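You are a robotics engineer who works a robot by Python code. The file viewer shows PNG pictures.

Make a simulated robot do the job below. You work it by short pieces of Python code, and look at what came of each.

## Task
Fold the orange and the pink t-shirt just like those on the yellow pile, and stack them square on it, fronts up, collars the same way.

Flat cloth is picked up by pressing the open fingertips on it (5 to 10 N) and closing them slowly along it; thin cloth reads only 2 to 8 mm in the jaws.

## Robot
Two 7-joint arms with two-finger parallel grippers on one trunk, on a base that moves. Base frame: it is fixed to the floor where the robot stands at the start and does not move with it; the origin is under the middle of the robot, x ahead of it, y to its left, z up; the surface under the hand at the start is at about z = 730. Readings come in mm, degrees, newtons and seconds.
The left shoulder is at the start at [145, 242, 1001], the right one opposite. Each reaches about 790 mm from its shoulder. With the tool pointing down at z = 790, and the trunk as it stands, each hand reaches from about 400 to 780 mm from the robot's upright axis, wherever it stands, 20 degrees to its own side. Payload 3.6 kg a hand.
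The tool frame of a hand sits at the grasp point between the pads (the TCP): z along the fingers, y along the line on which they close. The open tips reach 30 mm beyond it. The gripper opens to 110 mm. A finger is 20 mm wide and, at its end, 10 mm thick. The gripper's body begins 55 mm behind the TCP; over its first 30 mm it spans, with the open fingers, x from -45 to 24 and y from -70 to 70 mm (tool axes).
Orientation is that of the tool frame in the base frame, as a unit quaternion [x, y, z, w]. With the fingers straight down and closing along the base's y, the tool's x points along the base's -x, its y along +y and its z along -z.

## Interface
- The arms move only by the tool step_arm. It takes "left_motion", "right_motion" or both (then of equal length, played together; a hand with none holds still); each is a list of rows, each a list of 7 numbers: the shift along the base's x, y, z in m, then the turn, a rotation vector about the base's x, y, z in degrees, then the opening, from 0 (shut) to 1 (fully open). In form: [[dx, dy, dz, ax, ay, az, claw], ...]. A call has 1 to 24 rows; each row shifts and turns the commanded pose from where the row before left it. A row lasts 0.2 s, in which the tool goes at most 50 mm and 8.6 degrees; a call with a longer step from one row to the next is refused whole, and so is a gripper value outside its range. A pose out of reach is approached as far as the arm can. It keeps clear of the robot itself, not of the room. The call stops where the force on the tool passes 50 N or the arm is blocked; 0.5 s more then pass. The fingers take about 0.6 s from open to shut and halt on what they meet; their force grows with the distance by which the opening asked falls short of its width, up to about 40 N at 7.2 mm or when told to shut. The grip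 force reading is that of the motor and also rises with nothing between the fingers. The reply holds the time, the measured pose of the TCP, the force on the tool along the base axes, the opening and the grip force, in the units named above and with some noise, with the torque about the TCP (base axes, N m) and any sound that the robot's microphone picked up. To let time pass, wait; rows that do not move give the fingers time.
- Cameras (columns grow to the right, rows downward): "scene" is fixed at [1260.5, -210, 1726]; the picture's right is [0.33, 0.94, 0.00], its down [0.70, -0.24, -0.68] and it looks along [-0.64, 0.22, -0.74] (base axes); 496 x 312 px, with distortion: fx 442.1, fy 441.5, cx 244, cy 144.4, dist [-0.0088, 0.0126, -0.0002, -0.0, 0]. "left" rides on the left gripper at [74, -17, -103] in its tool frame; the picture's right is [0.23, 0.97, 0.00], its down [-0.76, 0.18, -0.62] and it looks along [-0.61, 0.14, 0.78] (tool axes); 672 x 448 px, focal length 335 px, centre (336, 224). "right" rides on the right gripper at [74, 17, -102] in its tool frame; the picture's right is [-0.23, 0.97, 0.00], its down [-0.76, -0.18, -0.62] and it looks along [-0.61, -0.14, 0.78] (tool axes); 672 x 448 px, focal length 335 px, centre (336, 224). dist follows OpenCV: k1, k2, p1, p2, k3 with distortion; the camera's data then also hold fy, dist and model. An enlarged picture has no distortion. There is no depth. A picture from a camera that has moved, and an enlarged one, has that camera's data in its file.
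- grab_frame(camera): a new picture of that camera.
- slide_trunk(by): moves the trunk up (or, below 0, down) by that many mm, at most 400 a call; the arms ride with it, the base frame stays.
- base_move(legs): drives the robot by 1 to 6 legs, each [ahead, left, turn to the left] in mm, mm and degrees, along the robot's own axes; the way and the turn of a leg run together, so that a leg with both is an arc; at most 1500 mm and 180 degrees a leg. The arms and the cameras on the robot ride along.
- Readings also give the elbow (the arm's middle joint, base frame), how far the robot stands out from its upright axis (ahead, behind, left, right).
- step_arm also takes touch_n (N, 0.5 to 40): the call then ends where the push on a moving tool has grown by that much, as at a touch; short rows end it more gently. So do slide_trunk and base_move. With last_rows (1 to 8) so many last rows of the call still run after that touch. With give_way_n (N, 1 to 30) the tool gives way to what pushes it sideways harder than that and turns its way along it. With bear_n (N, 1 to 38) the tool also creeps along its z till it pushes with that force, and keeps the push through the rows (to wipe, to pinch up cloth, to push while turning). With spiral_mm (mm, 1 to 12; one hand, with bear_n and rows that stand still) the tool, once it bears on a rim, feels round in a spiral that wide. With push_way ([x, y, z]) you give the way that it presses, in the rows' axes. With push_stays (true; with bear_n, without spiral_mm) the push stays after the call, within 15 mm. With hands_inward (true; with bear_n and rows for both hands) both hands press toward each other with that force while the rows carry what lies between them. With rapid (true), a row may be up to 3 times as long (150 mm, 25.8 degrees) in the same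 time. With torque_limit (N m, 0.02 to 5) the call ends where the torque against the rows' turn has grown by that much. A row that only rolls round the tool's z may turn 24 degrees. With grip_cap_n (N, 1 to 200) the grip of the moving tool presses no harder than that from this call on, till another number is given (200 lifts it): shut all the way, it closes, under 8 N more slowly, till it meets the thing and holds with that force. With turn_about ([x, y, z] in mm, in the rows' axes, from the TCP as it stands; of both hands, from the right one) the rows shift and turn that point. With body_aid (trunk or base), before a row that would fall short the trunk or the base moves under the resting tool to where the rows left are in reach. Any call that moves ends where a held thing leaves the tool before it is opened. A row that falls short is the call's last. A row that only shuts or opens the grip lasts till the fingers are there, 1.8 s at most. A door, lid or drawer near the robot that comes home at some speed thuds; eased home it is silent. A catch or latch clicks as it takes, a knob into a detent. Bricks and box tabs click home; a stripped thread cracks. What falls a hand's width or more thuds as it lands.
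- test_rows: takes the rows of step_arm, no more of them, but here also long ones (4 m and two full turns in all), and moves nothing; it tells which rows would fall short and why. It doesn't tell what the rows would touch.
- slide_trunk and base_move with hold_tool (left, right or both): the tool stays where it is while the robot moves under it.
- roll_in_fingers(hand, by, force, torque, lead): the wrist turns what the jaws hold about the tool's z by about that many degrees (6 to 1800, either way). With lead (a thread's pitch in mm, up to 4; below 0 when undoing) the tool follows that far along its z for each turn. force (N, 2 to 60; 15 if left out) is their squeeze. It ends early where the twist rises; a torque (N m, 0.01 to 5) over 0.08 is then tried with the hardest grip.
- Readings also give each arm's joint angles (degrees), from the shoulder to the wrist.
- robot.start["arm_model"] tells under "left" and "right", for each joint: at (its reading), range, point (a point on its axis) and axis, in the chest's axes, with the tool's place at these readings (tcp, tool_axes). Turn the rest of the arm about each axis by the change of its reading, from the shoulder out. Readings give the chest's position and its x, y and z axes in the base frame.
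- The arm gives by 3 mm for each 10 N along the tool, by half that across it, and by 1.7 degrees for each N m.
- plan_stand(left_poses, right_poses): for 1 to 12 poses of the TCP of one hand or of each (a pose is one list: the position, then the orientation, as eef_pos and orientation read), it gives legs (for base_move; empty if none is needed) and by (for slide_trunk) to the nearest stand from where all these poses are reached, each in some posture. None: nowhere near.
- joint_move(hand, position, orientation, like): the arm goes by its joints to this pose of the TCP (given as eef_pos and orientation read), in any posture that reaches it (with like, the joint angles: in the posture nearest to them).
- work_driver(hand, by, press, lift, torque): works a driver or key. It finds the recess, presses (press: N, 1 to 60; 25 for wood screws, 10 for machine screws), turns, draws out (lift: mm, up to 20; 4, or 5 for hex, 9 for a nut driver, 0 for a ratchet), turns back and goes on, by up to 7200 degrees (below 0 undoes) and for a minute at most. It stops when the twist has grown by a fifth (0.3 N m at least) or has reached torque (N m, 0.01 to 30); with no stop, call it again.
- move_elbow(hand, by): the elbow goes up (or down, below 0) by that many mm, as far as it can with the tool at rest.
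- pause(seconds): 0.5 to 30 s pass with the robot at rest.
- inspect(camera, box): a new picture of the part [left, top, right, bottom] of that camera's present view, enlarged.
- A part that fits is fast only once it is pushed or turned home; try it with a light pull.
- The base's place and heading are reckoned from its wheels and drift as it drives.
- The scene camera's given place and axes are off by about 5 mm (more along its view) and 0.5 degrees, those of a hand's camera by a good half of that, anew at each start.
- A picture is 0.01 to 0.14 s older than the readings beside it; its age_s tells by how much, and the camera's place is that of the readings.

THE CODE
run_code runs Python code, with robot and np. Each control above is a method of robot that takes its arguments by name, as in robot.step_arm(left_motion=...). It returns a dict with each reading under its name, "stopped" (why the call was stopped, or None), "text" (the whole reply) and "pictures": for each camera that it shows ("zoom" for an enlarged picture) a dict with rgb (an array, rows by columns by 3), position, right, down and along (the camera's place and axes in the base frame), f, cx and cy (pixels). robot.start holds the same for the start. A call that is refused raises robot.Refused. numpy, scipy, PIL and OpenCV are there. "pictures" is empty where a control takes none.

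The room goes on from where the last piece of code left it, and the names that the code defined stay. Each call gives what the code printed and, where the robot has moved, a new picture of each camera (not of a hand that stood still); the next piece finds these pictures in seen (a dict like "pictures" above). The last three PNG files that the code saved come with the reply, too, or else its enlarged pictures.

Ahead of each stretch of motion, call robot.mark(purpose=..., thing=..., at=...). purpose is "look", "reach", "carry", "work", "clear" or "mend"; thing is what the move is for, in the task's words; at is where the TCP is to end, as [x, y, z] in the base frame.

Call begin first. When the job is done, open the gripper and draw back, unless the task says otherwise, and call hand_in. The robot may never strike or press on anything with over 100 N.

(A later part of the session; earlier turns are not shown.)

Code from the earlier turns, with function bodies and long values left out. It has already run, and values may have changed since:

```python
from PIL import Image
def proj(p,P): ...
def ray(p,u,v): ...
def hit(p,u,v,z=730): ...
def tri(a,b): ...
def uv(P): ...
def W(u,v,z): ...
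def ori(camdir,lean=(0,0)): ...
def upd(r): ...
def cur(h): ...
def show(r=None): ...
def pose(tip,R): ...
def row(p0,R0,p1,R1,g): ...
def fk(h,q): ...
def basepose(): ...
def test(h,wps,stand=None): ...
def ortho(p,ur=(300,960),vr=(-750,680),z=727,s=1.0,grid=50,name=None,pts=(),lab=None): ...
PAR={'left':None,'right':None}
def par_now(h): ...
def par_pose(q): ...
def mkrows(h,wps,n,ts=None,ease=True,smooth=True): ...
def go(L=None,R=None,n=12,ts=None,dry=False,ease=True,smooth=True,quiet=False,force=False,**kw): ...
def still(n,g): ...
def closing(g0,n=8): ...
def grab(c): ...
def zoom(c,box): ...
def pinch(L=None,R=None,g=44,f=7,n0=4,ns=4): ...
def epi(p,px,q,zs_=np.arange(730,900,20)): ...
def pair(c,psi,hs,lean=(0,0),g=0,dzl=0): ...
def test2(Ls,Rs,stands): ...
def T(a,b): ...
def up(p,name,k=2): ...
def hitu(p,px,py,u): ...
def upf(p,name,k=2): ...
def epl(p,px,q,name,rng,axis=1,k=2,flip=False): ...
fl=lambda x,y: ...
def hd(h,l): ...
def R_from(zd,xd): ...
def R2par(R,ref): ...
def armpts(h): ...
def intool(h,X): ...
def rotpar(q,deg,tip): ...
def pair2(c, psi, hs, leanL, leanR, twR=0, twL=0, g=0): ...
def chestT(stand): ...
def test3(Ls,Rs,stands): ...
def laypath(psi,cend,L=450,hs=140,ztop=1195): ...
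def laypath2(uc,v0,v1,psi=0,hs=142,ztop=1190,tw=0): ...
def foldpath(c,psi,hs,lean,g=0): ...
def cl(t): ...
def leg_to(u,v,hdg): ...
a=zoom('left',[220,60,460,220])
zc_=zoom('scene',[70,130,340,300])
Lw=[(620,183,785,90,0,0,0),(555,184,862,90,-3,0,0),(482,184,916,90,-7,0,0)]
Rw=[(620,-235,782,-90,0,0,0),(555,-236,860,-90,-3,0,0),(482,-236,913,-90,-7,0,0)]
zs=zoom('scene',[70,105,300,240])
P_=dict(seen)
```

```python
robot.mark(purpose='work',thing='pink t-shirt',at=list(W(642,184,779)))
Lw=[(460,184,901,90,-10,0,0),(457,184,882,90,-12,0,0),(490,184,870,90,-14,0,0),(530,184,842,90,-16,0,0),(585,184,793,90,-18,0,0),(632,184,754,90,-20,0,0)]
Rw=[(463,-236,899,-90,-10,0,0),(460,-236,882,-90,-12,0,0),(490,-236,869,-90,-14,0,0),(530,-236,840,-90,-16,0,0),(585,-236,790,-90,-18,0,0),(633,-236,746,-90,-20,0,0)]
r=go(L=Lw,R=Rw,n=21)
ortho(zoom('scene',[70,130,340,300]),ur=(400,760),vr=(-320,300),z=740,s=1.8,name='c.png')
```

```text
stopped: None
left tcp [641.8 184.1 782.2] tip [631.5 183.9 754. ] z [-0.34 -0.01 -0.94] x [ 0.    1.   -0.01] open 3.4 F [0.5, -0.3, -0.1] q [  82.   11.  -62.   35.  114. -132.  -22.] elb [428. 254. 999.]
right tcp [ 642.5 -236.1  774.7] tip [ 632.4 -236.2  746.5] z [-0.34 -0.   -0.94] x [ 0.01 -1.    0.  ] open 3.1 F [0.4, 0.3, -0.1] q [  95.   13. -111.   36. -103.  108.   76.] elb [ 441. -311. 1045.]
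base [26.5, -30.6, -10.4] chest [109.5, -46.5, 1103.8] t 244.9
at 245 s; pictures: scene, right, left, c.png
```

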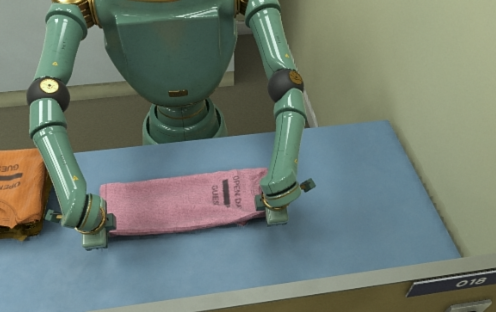

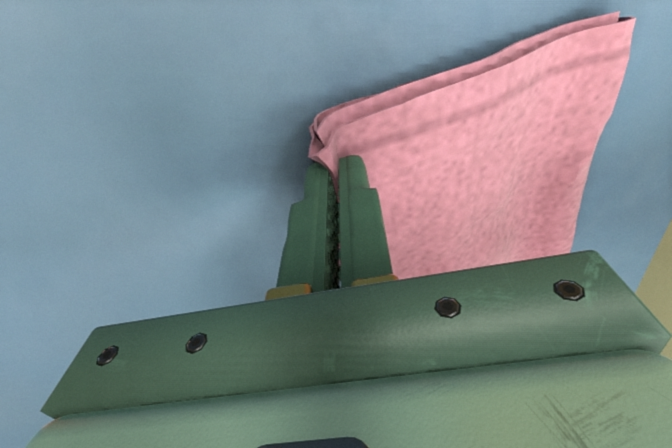

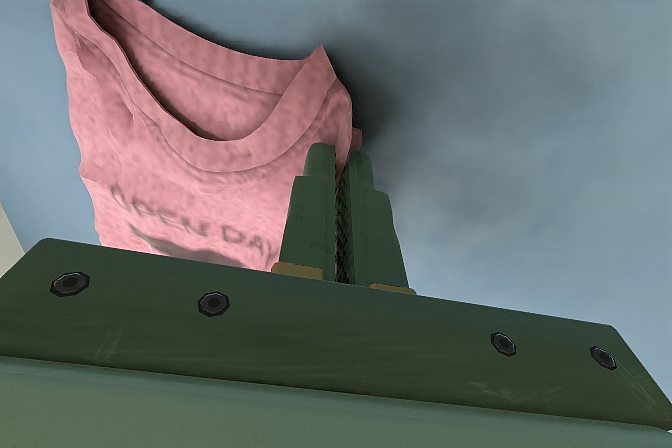

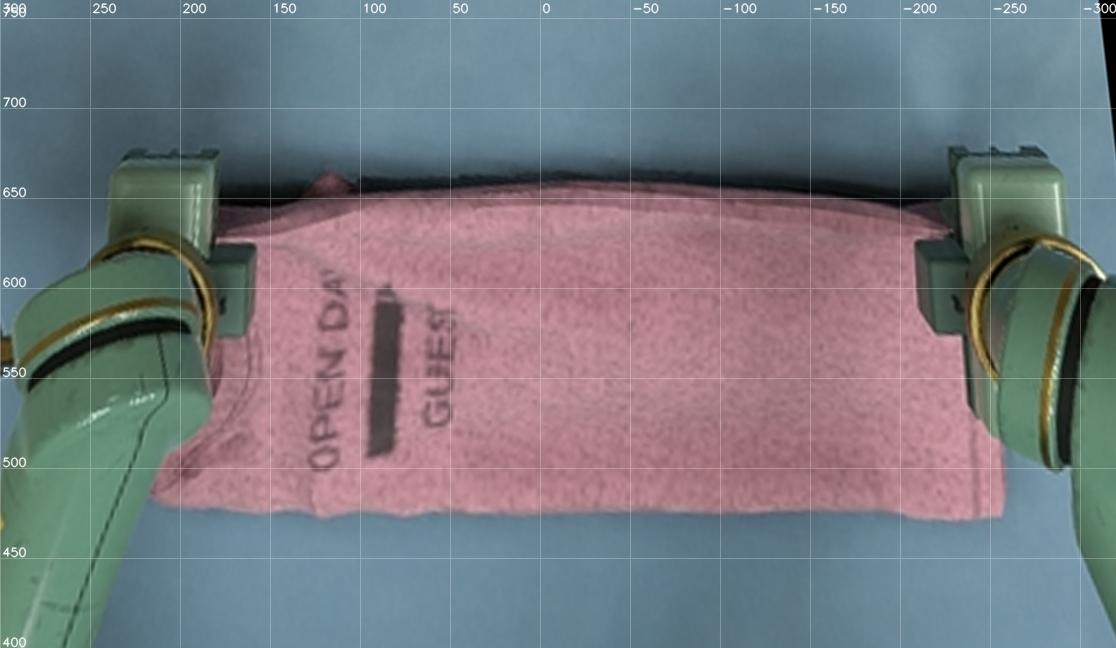

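```python
robot.mark(purpose='clear',thing='pink t-shirt',at=list(W(648,184,808)))
r=go(L=[(632,184,754,90,-20,0,24)],R=[(633,-236,746,-90,-20,0,24)],n=3,quiet=True)
robot.mark(purpose='reach',thing='pink t-shirt',at=list(W(488,-18,815)))
Lw=[(643,184,780,90,-14,0,26),(632,172,807,100,-8,0,36),(488,-18,785,180,0,0,56)];Rw=[(644,-236,772,-90,-14,0,26),(647,-218,803,-80,-8,0,36),(636,-18,785,0,0,0,56)]
r=go(L=Lw,R=Rw,n=17)
pl,pr=grab('left'),grab('right')
ortho(pl,ur=(420,720),vr=(-290,270),z=738,s=2,name='a.png')
ortho(pr,ur=(420,720),vr=(-290,270),z=738,s=2,name='b.png')
ortho(zoom('scene',[70,130,340,300]),ur=(400,750),vr=(-320,300),z=738,s=1.8,name='c.png')
```

```text
stopped: None
left tcp [488.1 -17.8 814.2] tip [487.9 -17.8 784.2] z [-0.01 -0.   -1.  ] x [-1.   -0.    0.01] open 56.4 F [0.2, 0.0, 0.3] q [  86.   14.  -87.   99.  109. -112.  120.] elb [ 428.  265. 1006.]
right tcp [636.5 -17.9 814.6] tip [636.6 -18.1 784.6] z [ 0.   -0.01 -1.  ] x [1. 0. 0.] open 56.8 F [0.4, 0.0, -0.2] q [ 101.   -3. -109.   51. -106.   88.   27.] elb [ 445. -222. 1079.]
base [26.5, -30.6, -10.4] chest [109.3, -46.3, 1104.2] t 249.7
at 250 s; pictures: scene, right, left, a.png, b.png, c.png
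```

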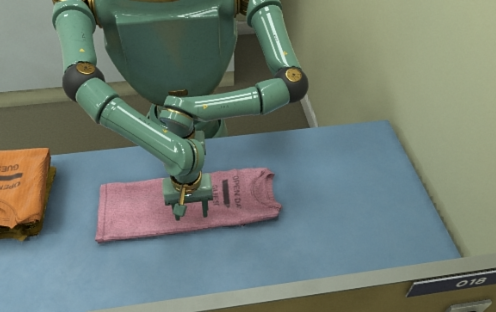

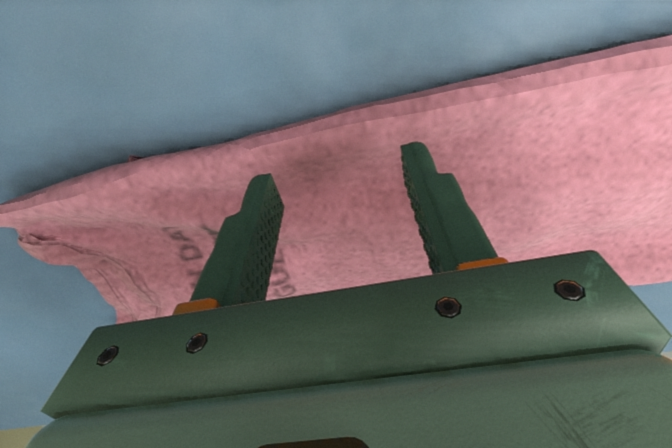

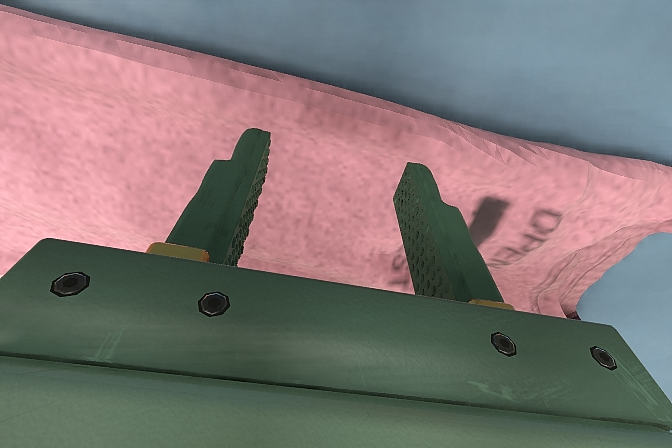

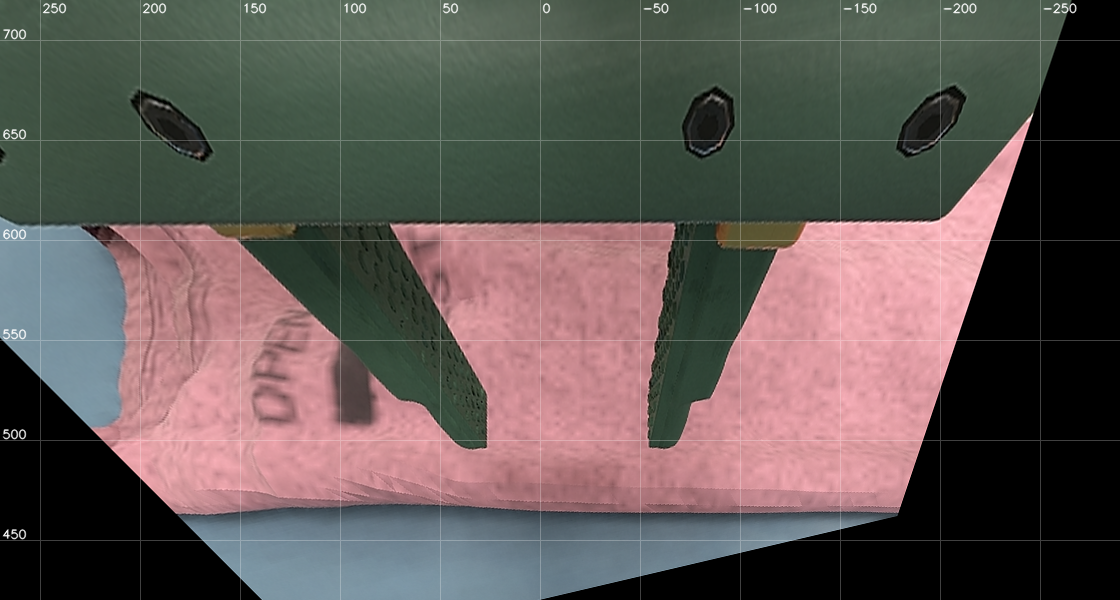

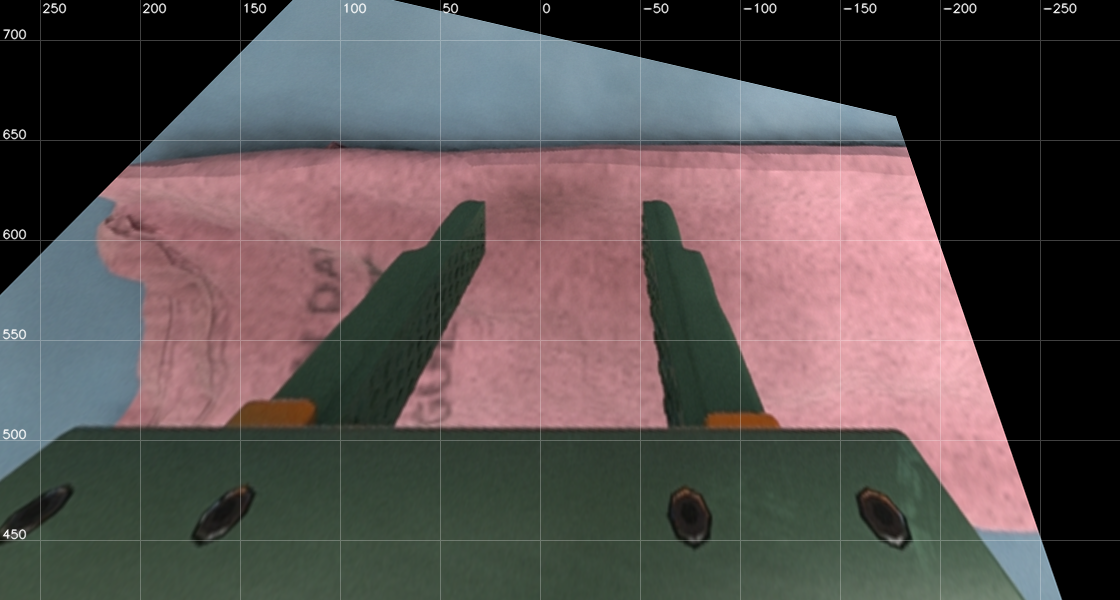

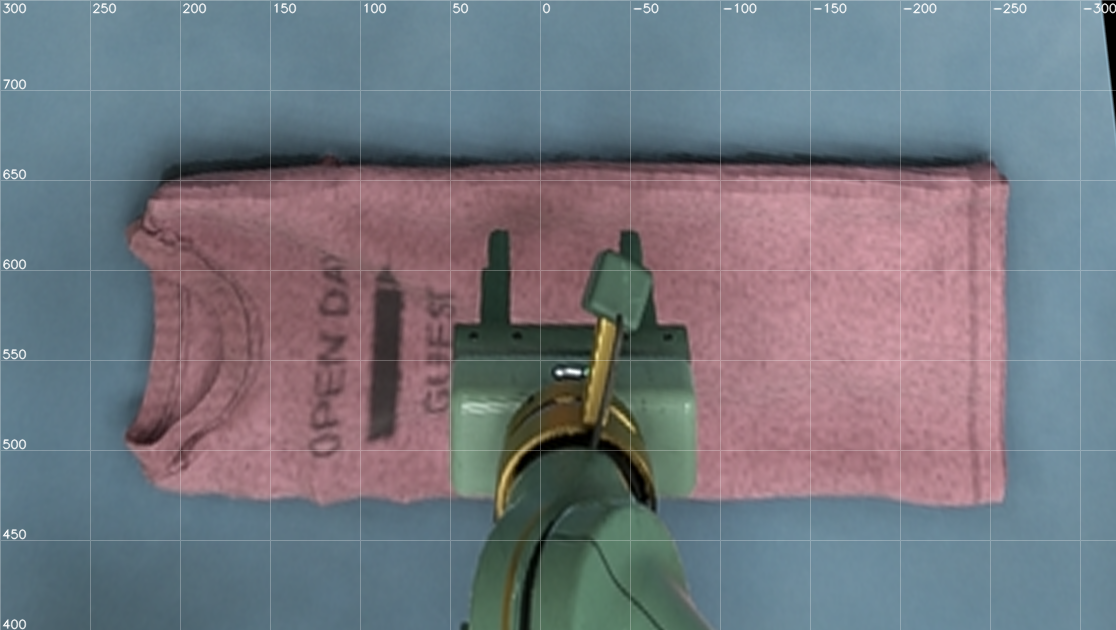

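```python
robot.mark(purpose='reach',thing='pink t-shirt',at=list(W(484,-21,763)))
pinch(L=[(484,-21,739)],R=[(627,-21,736)],g=56,f=8,n0=5,ns=5)
a=zoom('right',[200,60,480,240]);a=zoom('left',[200,40,480,220])
for st in [(-45,-440,0,130),(-30,-460,0,130),(-10,-460,0,130),(-10,-480,0,130)]:
    seq=[pair((556,-21,850),0,72,dzl=2),pair((548,-21,960),-3,72,dzl=2),pair((562,-21,1025),-45,72,(8,0),dzl=2),pair((590,-21,1060),-90,72,(15,0),dzl=2),
         pair((650,-481,1045),-91,72,(23,0)),pair((540,-481,980),-91,72,(20,0)),pair((470,-481,895),-91,72,(25,0)),pair((393,-481,830),-91,72,(30,0)),pair((377,-481,860),-91,72,(22,0))]
    print(st,cl(test3([s[0] for s in seq],[s[1] for s in seq],[None]*4+[st]*5)))
```

```text
stopped: None
left tcp [484.1 -21.7 764.4] tip [484.  -21.6 734.4] z [-0.01  0.   -1.  ] x [-1.   -0.    0.01] open 7.5 F [-0.2, -0.1, 7.5] q [  79.   13.  -87.   95.  101. -108.  116.] elb [416. 258. 971.]
right tcp [626.8 -20.1 760.4] tip [627.1 -20.2 730.4] z [ 0.01 -0.   -1.  ] x [1.   0.   0.01] open 7.5 F [-0.4, 1.0, 8.8] q [  95.   -3. -110.   50. -108.   83.   30.] elb [ 442. -222. 1046.]
base [26.5, -30.6, -10.4] chest [108.0, -46.3, 1103.3] t 260.2
(-45, -440, 0, 130) right : row 8 (row 8: joint 5, 7 at its end; short by 4.0 mm and 0.0 degrees)
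(-30, -460, 0, 130) right : row 8 (row 8: joint 5, 7 at its end; short by 12.0 mm and 1.0 degrees)
(-10, -460, 0, 130) right : row 8 (row 8: joint 5, 7 at its end; short by 22.0 mm and 1.0 degrees)
(-10, -480, 0, 130) right : row 8 (row 8: joint 5, 7 at its end; short by 22.0 mm and 1.0 degrees)
at 260 s; pictures: scene, right, left, 435_zoom.png, 436_zoom.png
```

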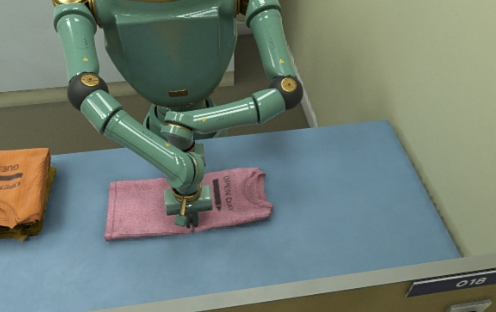

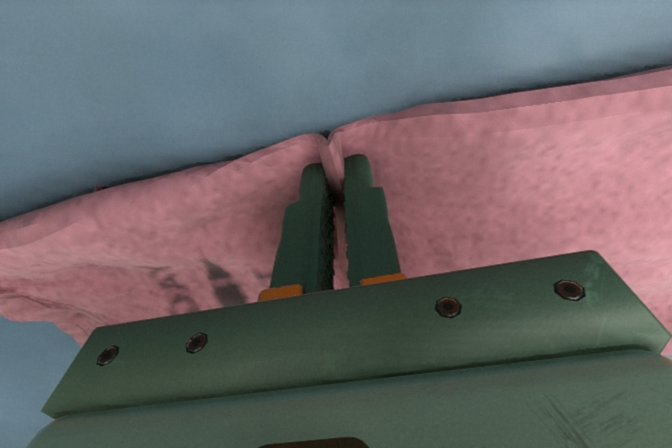

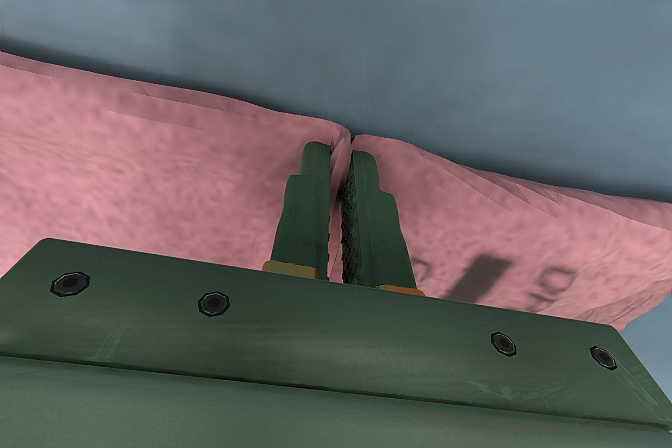

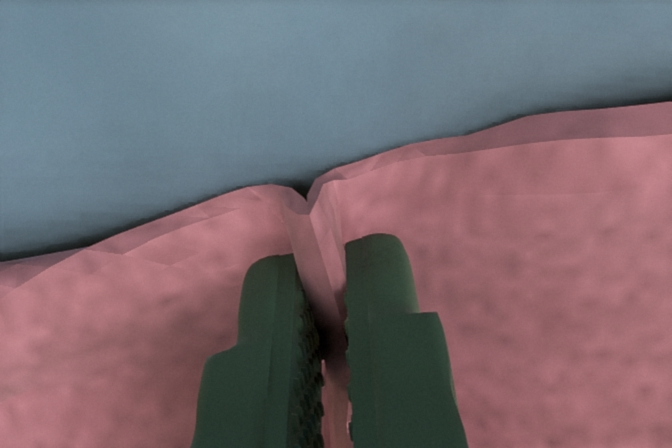

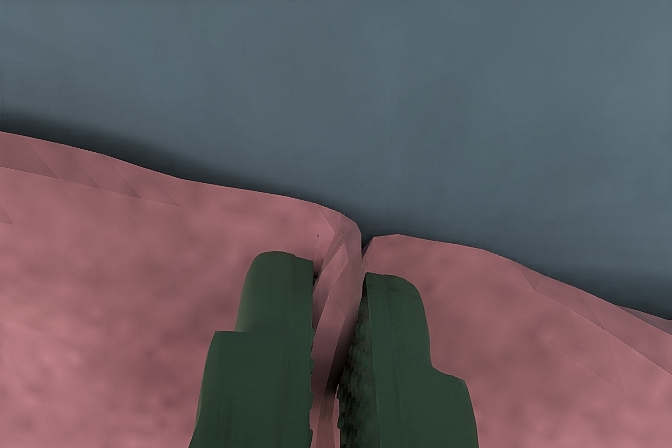

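```python
seq=[pair((556,-21,850),0,72.5,dzl=3),pair((550,-21,960),-3,72.5,dzl=2),pair((565,-21,1030),-45,72.5,(8,0),dzl=2),pair((600,-21,1068),-90,72.5,(16,0),dzl=2)]
robot.mark(purpose='work',thing='pink t-shirt',at=list(W(592,-21,1097)))
r=go(L=[s[0] for s in seq],R=[s[1] for s in seq],n=24)
zs=zoom('scene',[100,85,250,215]);up(zs,'a.png')
```

```text
stopped: None
left tcp [ 592.7   52.7 1095.5] tip [ 601.    52.6 1066.7] z [ 0.28 -0.   -0.96] x [-0.  1. -0.] open 7.1 F [0.2, -0.7, -0.1] q [ 112.   19.  -69.   88.  135. -139.   29.] elb [ 432.  292. 1158.]
right tcp [ 591.9  -94.4 1092.3] tip [ 600.2  -94.4 1063.5] z [ 0.28  0.   -0.96] x [-0. -1. -0.] open 7.1 F [0.0, 0.3, -1.0] q [ 132.   21.  -97.   88. -112.  107.  123.] elb [ 404. -348. 1240.]
base [26.5, -30.6, -10.4] chest [109.0, -46.8, 1103.6] t 265.5
at 265 s; pictures: scene, right, left, a.png
```

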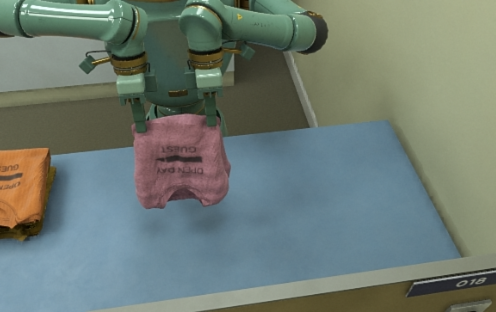

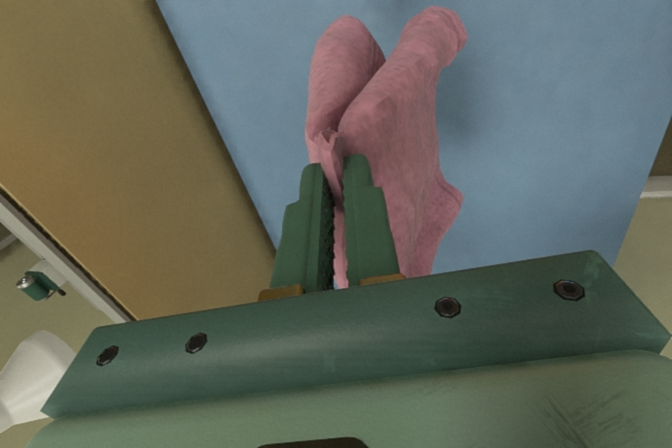

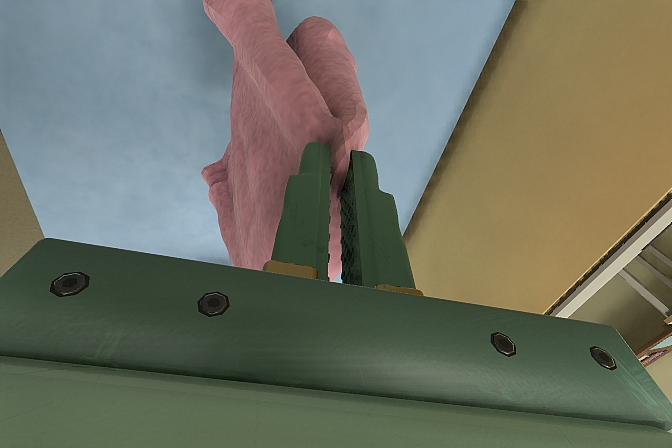

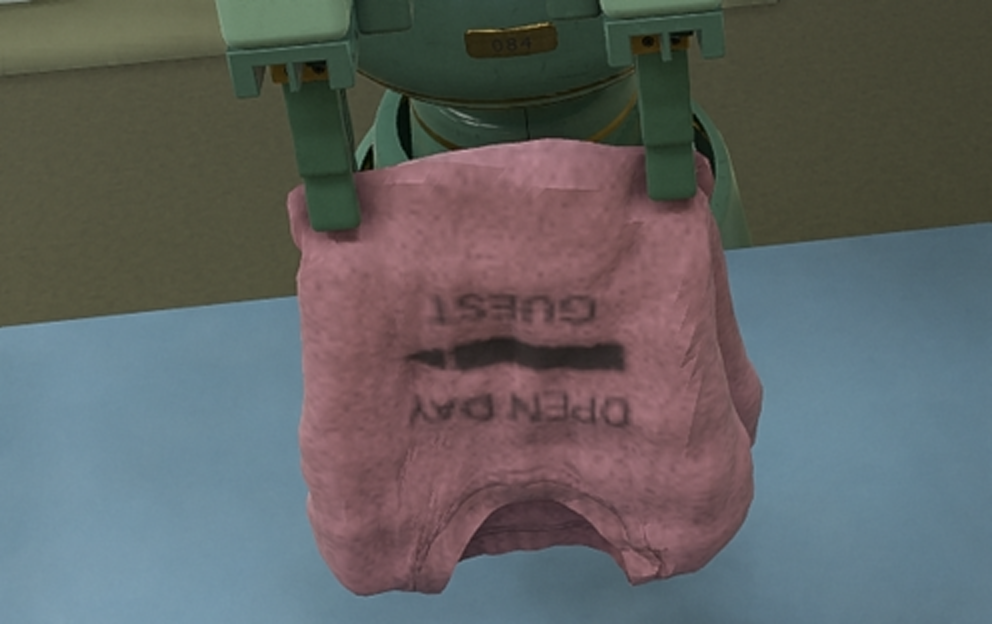

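```python
P_=dict(seen)
for z in (850,870): print(z,[uv(hit(P_['left'],*px,z)).round()[:2] for px in[(205,5),(315,17)]],[uv(hit(P_['right'],*px,z)).round()[:2] for px in[(465,35),(435,6),(345,15)]])
print(T((P_['left'],203,172),(P_['right'],463,197)))
lg=leg_to(-52,-452,0);print(lg)
robot.mark(purpose='carry',thing='pink t-shirt',at=list(W(510,-450,1095)))
r=upd(robot.base_move(legs=[lg]));PAR['left']=par_now('left');PAR['right']=par_now('right');show(r);print(uv(basepose()[0]))
pl,pr=grab('left'),grab('right')
ortho(pl,ur=(300,700),vr=(-700,-300),z=802,s=2,name='a.png')
ortho(pr,ur=(300,700),vr=(-700,-300),z=802,s=2,name='b.png')
```

```text
850 [array([544.,  71.]), array([636.,  80.])] [array([544., -91.]), array([ 567., -117.]), array([ 644., -126.])]
870 [array([544.,  74.]), array([631.,  83.])] [array([544., -96.]), array([ 566., -120.]), array([ 638., -128.])]
(array([545., -11., 973.]), np.float64(1.6))
[-84.83794275074399, -426.63205841684857, -0.29999999999999893]
stopped: None
left tcp [ 507.5 -379.2 1096.1] tip [ 515.8 -379.3 1067.3] z [ 0.28 -0.01 -0.96] x [ 0.02  1.   -0.  ] open 7.1 F [0.4, -0.7, 0.3] q [ 112.   19.  -69.   88.  135. -139.   30.] elb [ 352. -135. 1158.]
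right tcp [ 504.1 -525.7 1092.2] tip [ 512.3 -525.7 1063.3] z [ 0.27 -0.   -0.96] x [-0.02 -1.   -0.  ] open 7.1 F [0.2, 0.2, -0.8] q [ 132.   20.  -97.   88. -112.  107.  123.] elb [ 310. -775. 1240.]
base [-132.7, -428.7, -11.6] chest [-54.1, -444.3, 1103.8] t 268.8
[ -50.79744009 -445.88406574    0.        ]
at 269 s; pictures: scene, right, left, a.png, b.png
```

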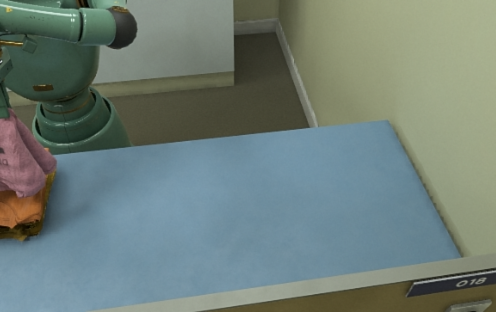

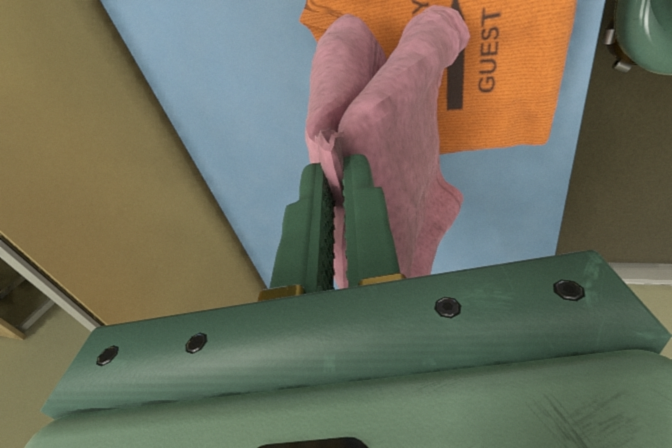

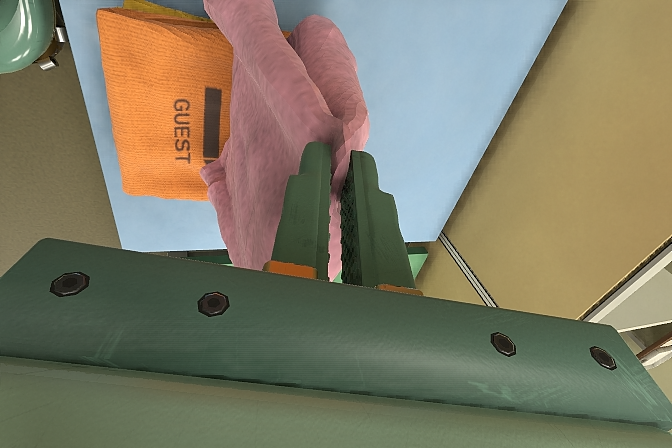

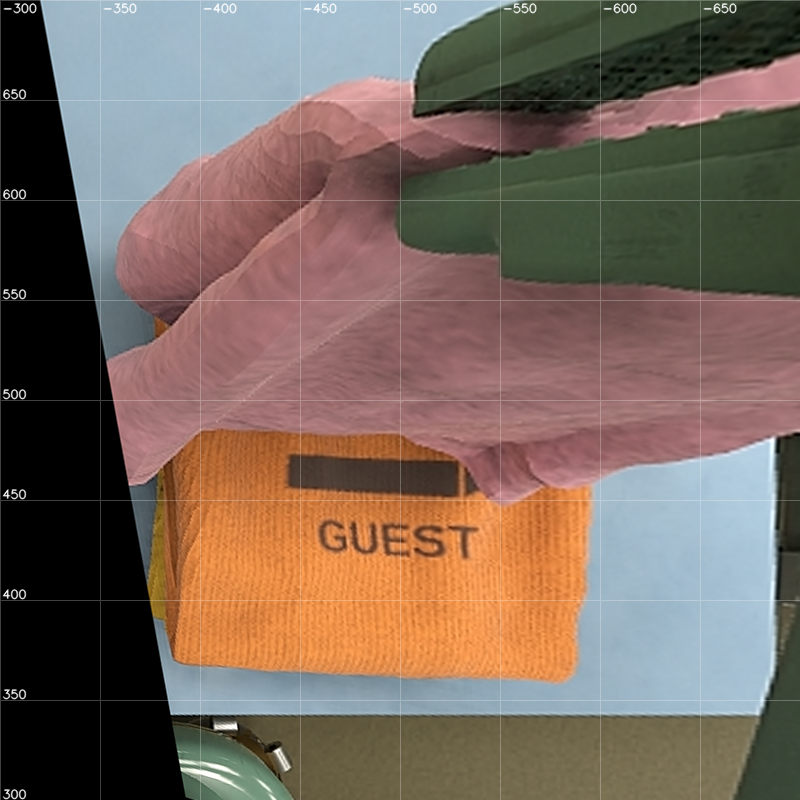

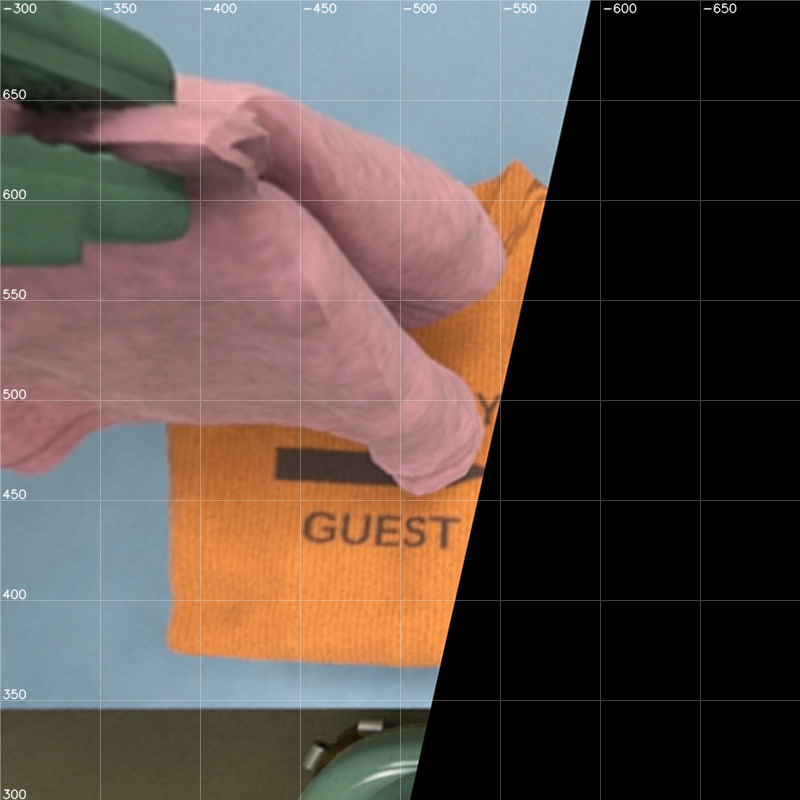

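```python
robot.mark(purpose='carry',thing='pink t-shirt',at=list(W(378,-486,855)))
seq=[pair((600,-478,1062),-91.5,73,(20,0),dzl=2),pair((652,-490,1046),-91.5,73,(23,0),dzl=2)]
r=go(L=[s[0] for s in seq],R=[s[1] for s in seq],n=10,quiet=True)
seq=[pair((640,-490,1026),-91.5,73,(22,0),dzl=2),pair((590,-489,1012),-91.5,73,(18,0),dzl=2),pair((540,-488,973),-91.5,73,(18,0),dzl=2)]
r=go(L=[s[0] for s in seq],R=[s[1] for s in seq],n=11)
a=zoom('scene',[0,130,166,255])
```

```text
stopped: None
left tcp [ 533.  -415.5 1003.8] tip [ 542.3 -415.3  975.3] z [ 0.31  0.01 -0.95] x [0.02 1.   0.01] open 7.1 F [0.4, -1.0, 0.3] q [  98.   12.  -66.   86.  114. -134.   24.] elb [ 363. -170. 1080.]
right tcp [ 529.2 -561.3 1002.1] tip [ 538.4 -561.4  973.5] z [ 0.31 -0.   -0.95] x [-0.03 -1.   -0.01] open 7.1 F [0.2, 0.1, -0.5] q [ 122.   27. -100.   94. -120.   96.  129.] elb [ 320. -809. 1186.]
base [-132.7, -428.8, -11.6] chest [-54.1, -444.1, 1103.9] t 274.0
at 274 s; pictures: scene, right, left, 454_zoom.png
```

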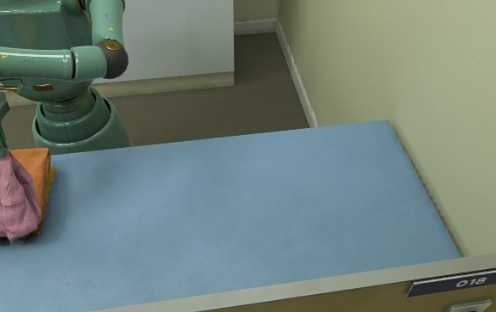

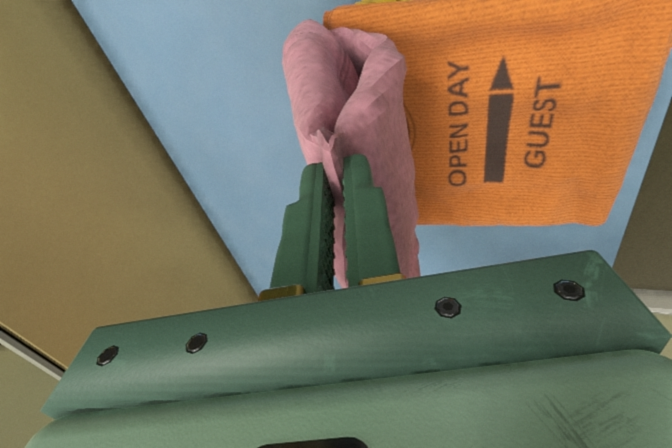

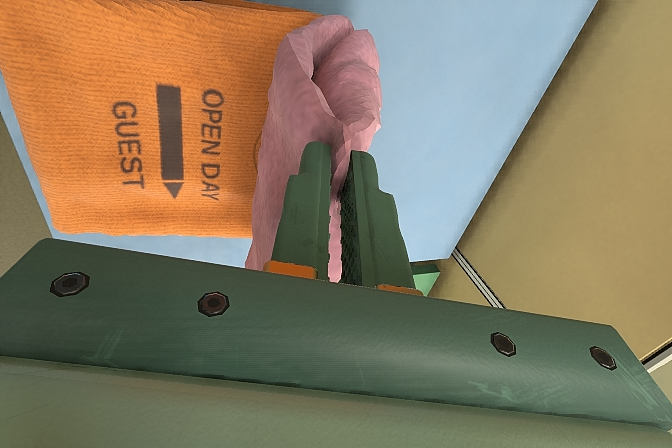

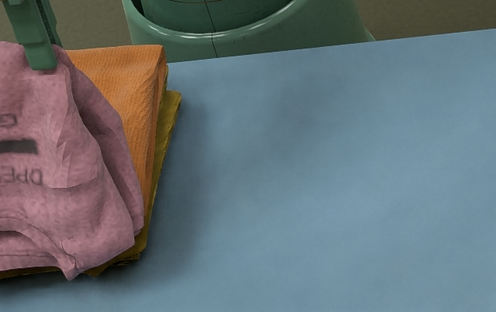

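```python
seq=[pair((480,-487,903),-91.5,73,(23,0),dzl=2),pair((430,-486,857),-91.5,73,(26,0),dzl=2),pair((391,-485,829),-91.5,73,(28,0),dzl=2)]
r=go(L=[s[0] for s in seq],R=[s[1] for s in seq],n=14)
zs=zoom('scene',[0,130,166,255])
```

```text
stopped: None
left tcp [ 378.8 -412.   857.5] tip [ 392.8 -412.1  831. ] z [ 0.47 -0.   -0.88] x [0.02 1.   0.01] open 7.1 F [0.9, -0.5, 0.5] q [  80.   20.  -85.  126.   92. -134.   56.] elb [ 333. -128.  984.]
right tcp [ 374.1 -557.7  855.9] tip [ 388.1 -557.9  829.4] z [ 0.47 -0.   -0.88] x [-0.02 -1.   -0.01] open 7.1 F [0.4, 0.0, -0.5] q [ 109.   31. -113.  135. -158.   98.  172.] elb [ 323. -829. 1115.]
base [-132.7, -428.8, -11.6] chest [-54.4, -444.1, 1104.4] t 279.3
at 279 s; pictures: scene, right, left, 458_zoom.png
```

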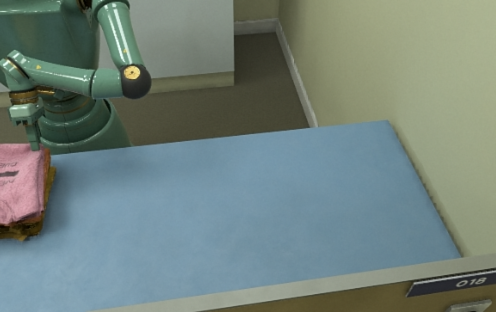

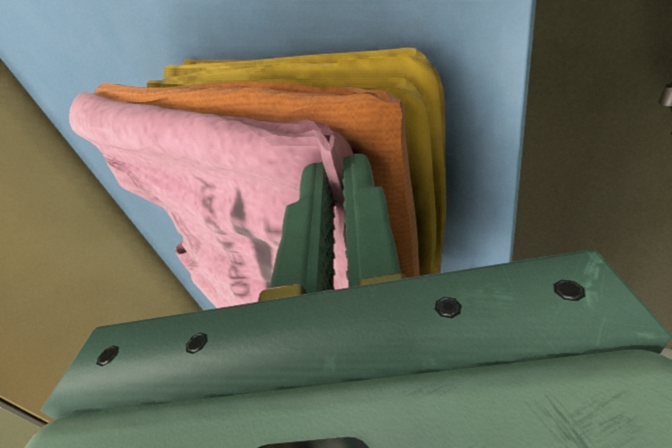

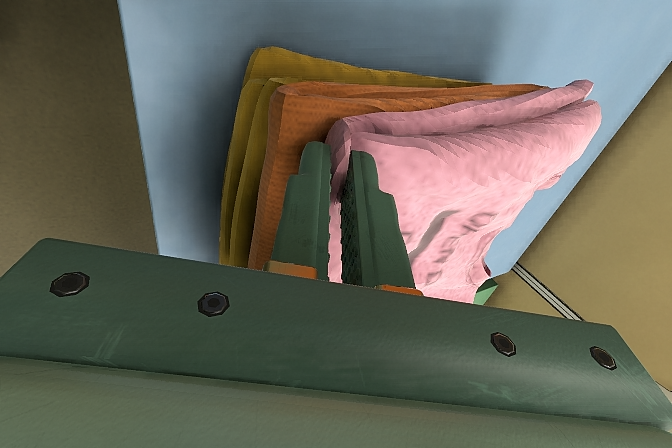

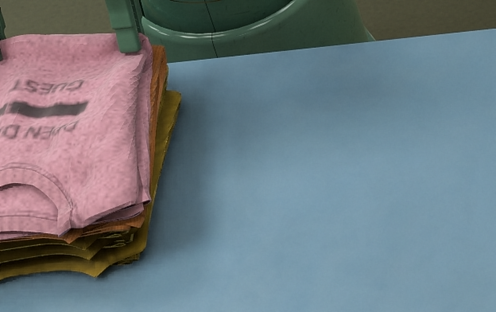

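```python
P_=dict(seen)
zs2=zoom('scene',[0,188,83,250]);up(zs2,'a.png')
print('pink sh L',T((zs,141,200),(P_['left'],600,112)),'hem L',T((zs,147,207),(P_['left'],592,84)),'tip',T((zs,64,236),(P_['left'],563,176)))
print('orange hem L',T((zs,142,222),(P_['left'],546,88)))
for z in (800,820,830): print(z,'R corner',uv(hit(P_['right'],70,105,z)).round(),'orange R',uv(hit(P_['right'],98,87,z)).round())
```

```text
pink sh L (array([ 600., -379.,  826.]), np.float64(5.7)) hem L (array([ 601., -371.,  813.]), np.float64(0.4)) tip (array([ 630., -442.,  822.]), np.float64(1.2))
orange hem L (array([ 599., -384.,  785.]), np.float64(0.9))
800 R corner [ 656. -592.  800.] orange R [ 595. -601.  800.]
820 R corner [ 606. -597.  820.] orange R [ 554. -606.  820.]
830 R corner [ 581. -600.  830.] orange R [ 533. -608.  830.]
at 279 s; pictures: a.png
```

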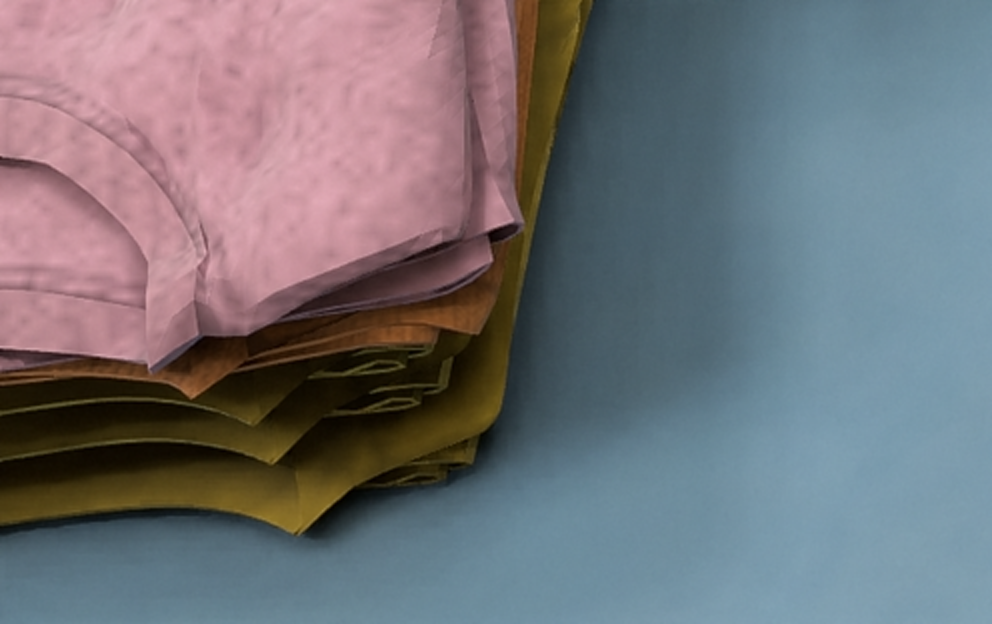

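```python
robot.mark(purpose='clear',thing='pink t-shirt',at=list(W(460,-485,990)))
s=pair((388,-485,830),-91.5,73,(26,0),g=27,dzl=2)
r=go(L=[s[0]],R=[s[1]],n=3,quiet=True)
seq=[pair((375,-485,857),-91.5,73,(19,0),g=28,dzl=2),pair((385,-485,895),-91.5,80,(11,0),g=36,dzl=2),pair((480,-485,955),-91.5,135,(0,0),g=80,dzl=2)]
r=go(L=[s[0] for s in seq],R=[s[1] for s in seq],n=10)
pl,pr=grab('left'),grab('right')
ortho(pl,ur=(320,700),vr=(-680,-300),z=825,s=2.2,name='a.png')
ortho(pr,ur=(320,700),vr=(-680,-300),z=825,s=2.2,name='b.png')
zs=zoom('scene',[0,130,166,255]);up(zs,'c.png')
```

```text
stopped: None
left tcp [ 483.9 -350.   987. ] tip [ 483.8 -350.2  957. ] z [-0.   -0.01 -1.  ] x [ 0.02  1.   -0.01] open 80.2 F [0.0, -0.2, 0.3] q [  99.   24.  -69.   91.  140. -140.   29.] elb [ 350. -109. 1086.]
right tcp [ 476.2 -619.1  984.8] tip [ 476.2 -619.1  954.8] z [-0.  0. -1.] x [-0.02 -1.   -0.  ] open 80.2 F [0.3, 0.3, -0.5] q [ 121.   36. -101.   96. -110.  107.  116.] elb [ 301. -850. 1177.]
base [-132.7, -428.7, -11.6] chest [-53.9, -444.1, 1103.1] t 282.8
at 283 s; pictures: scene, right, left, a.png, b.png, c.png
```

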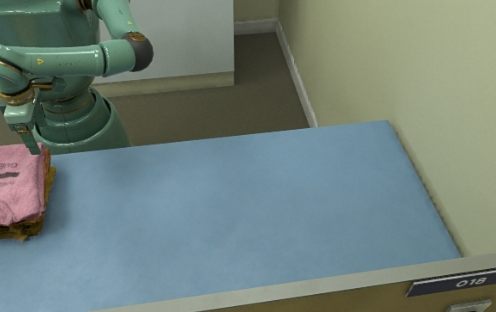

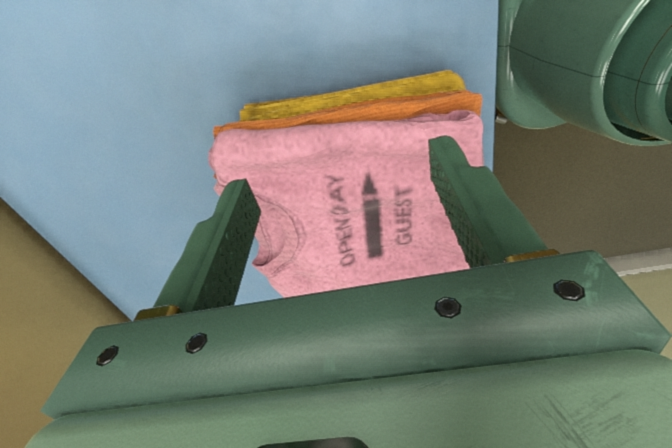

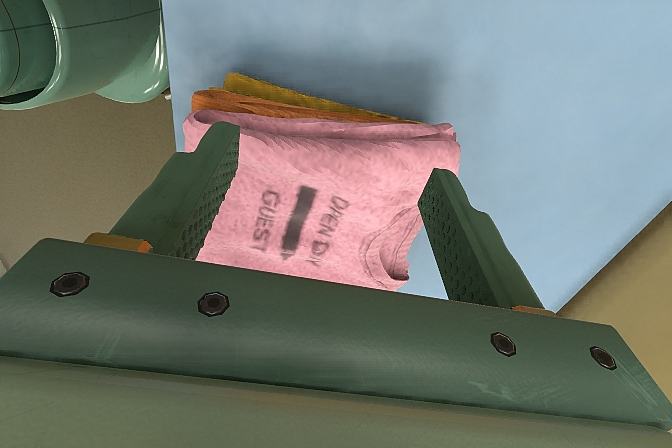

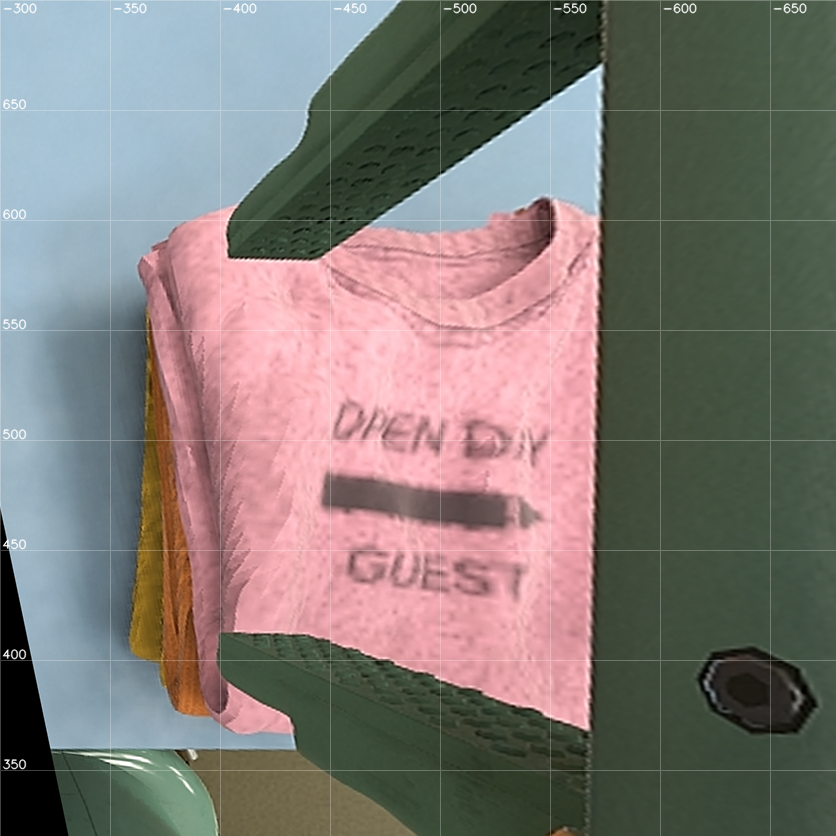

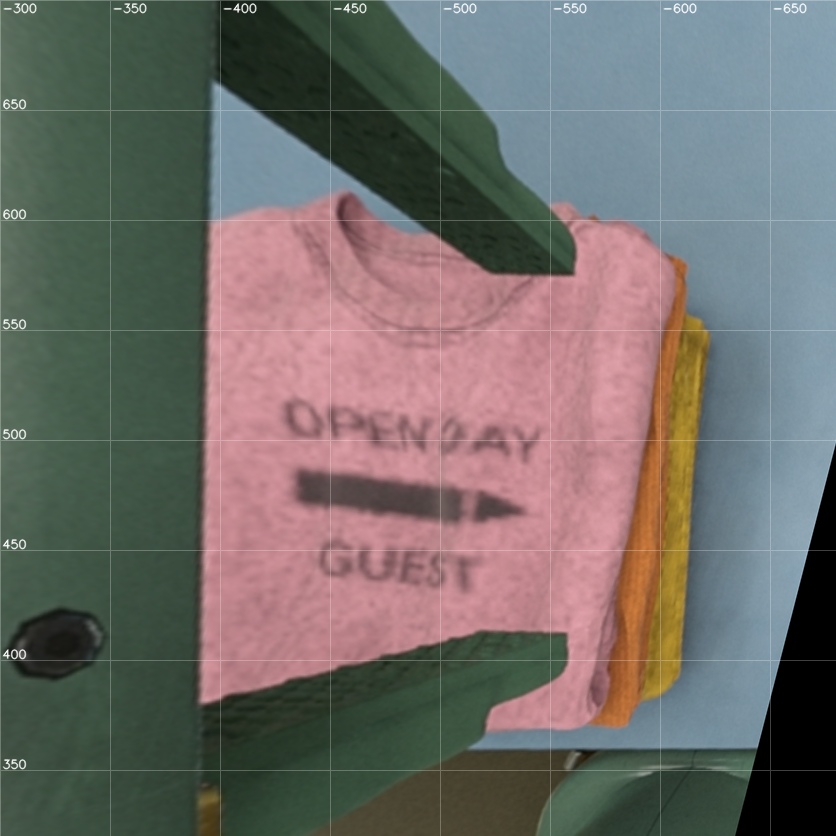

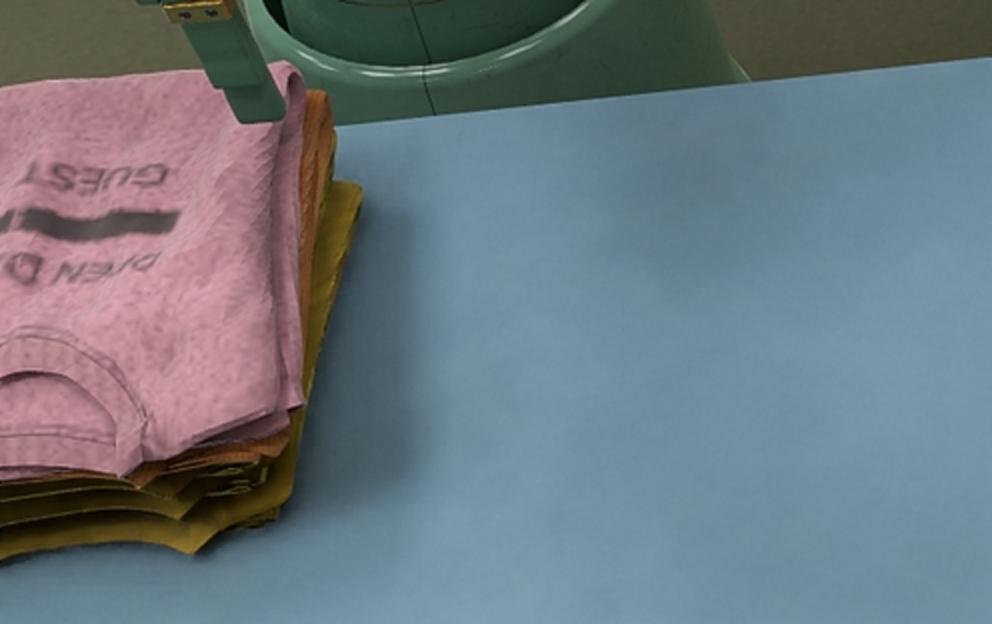

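```python
PINK1=(pl,pr,zs)
robot.mark(purpose='reach',thing='sides of the folded t-shirts',at=list(W(568,-348,826)))
Lw=[(560,-346,880,88.5,0,0,34),(568,-348,796,88.5,0,0,30)];Rw=[(553,-628,880,-91.5,0,0,34),(561,-628,795,-91.5,0,0,30)]
r=go(L=Lw,R=Rw,n=11)
robot.mark(purpose='work',thing='sides of the folded t-shirts',at=list(W(568,-382,818)))
r=go(L=[(567,-382,789)],R=[(562,-598,787)],n=8,touch_n=5)
up(zoom('scene',[0,130,166,255]),'c.png')
```

```text
stopped: None
left tcp [ 568.2 -348.5  825.2] tip [ 568.3 -348.4  795.2] z [ 0.  0. -1.] x [0.03 1.   0.  ] open 31.3 F [0.3, -0.1, 0.1] q [  77.   11.  -56.   64.   98. -126.   -5.] elb [ 339. -174.  977.]
right tcp [ 560.7 -628.5  824.2] tip [ 560.8 -628.6  794.2] z [ 0. -0. -1.] x [-0.03 -1.    0.  ] open 31.3 F [0.2, 0.0, -0.2] q [ 102.   25. -104.   70. -114.   91.  108.] elb [ 336. -799. 1083.]
base [-132.7, -428.8, -11.6] chest [-53.8, -444.3, 1103.5] t 285.4
stopped: None
left tcp [ 566.6 -381.3  819.5] tip [ 566.6 -381.2  789.5] z [ 0.  0. -1.] x [0.03 1.   0.  ] open 30.3 F [0.5, 1.8, 0.3] q [  78.    6.  -57.   59.   96. -124.   -5.] elb [ 341. -202.  979.]
right tcp [ 562.4 -597.8  819.1] tip [ 562.5 -597.9  789.1] z [ 0. -0. -1.] x [-0.03 -1.    0.  ] open 30.3 F [0.3, -2.6, 3.6] q [ 101.   21. -103.   67. -114.   91.  110.] elb [ 344. -776. 1078.]
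base [-132.7, -428.8, -11.6] chest [-54.2, -444.0, 1103.6] t 287.6
at 288 s; pictures: scene, right, left, c.png
```

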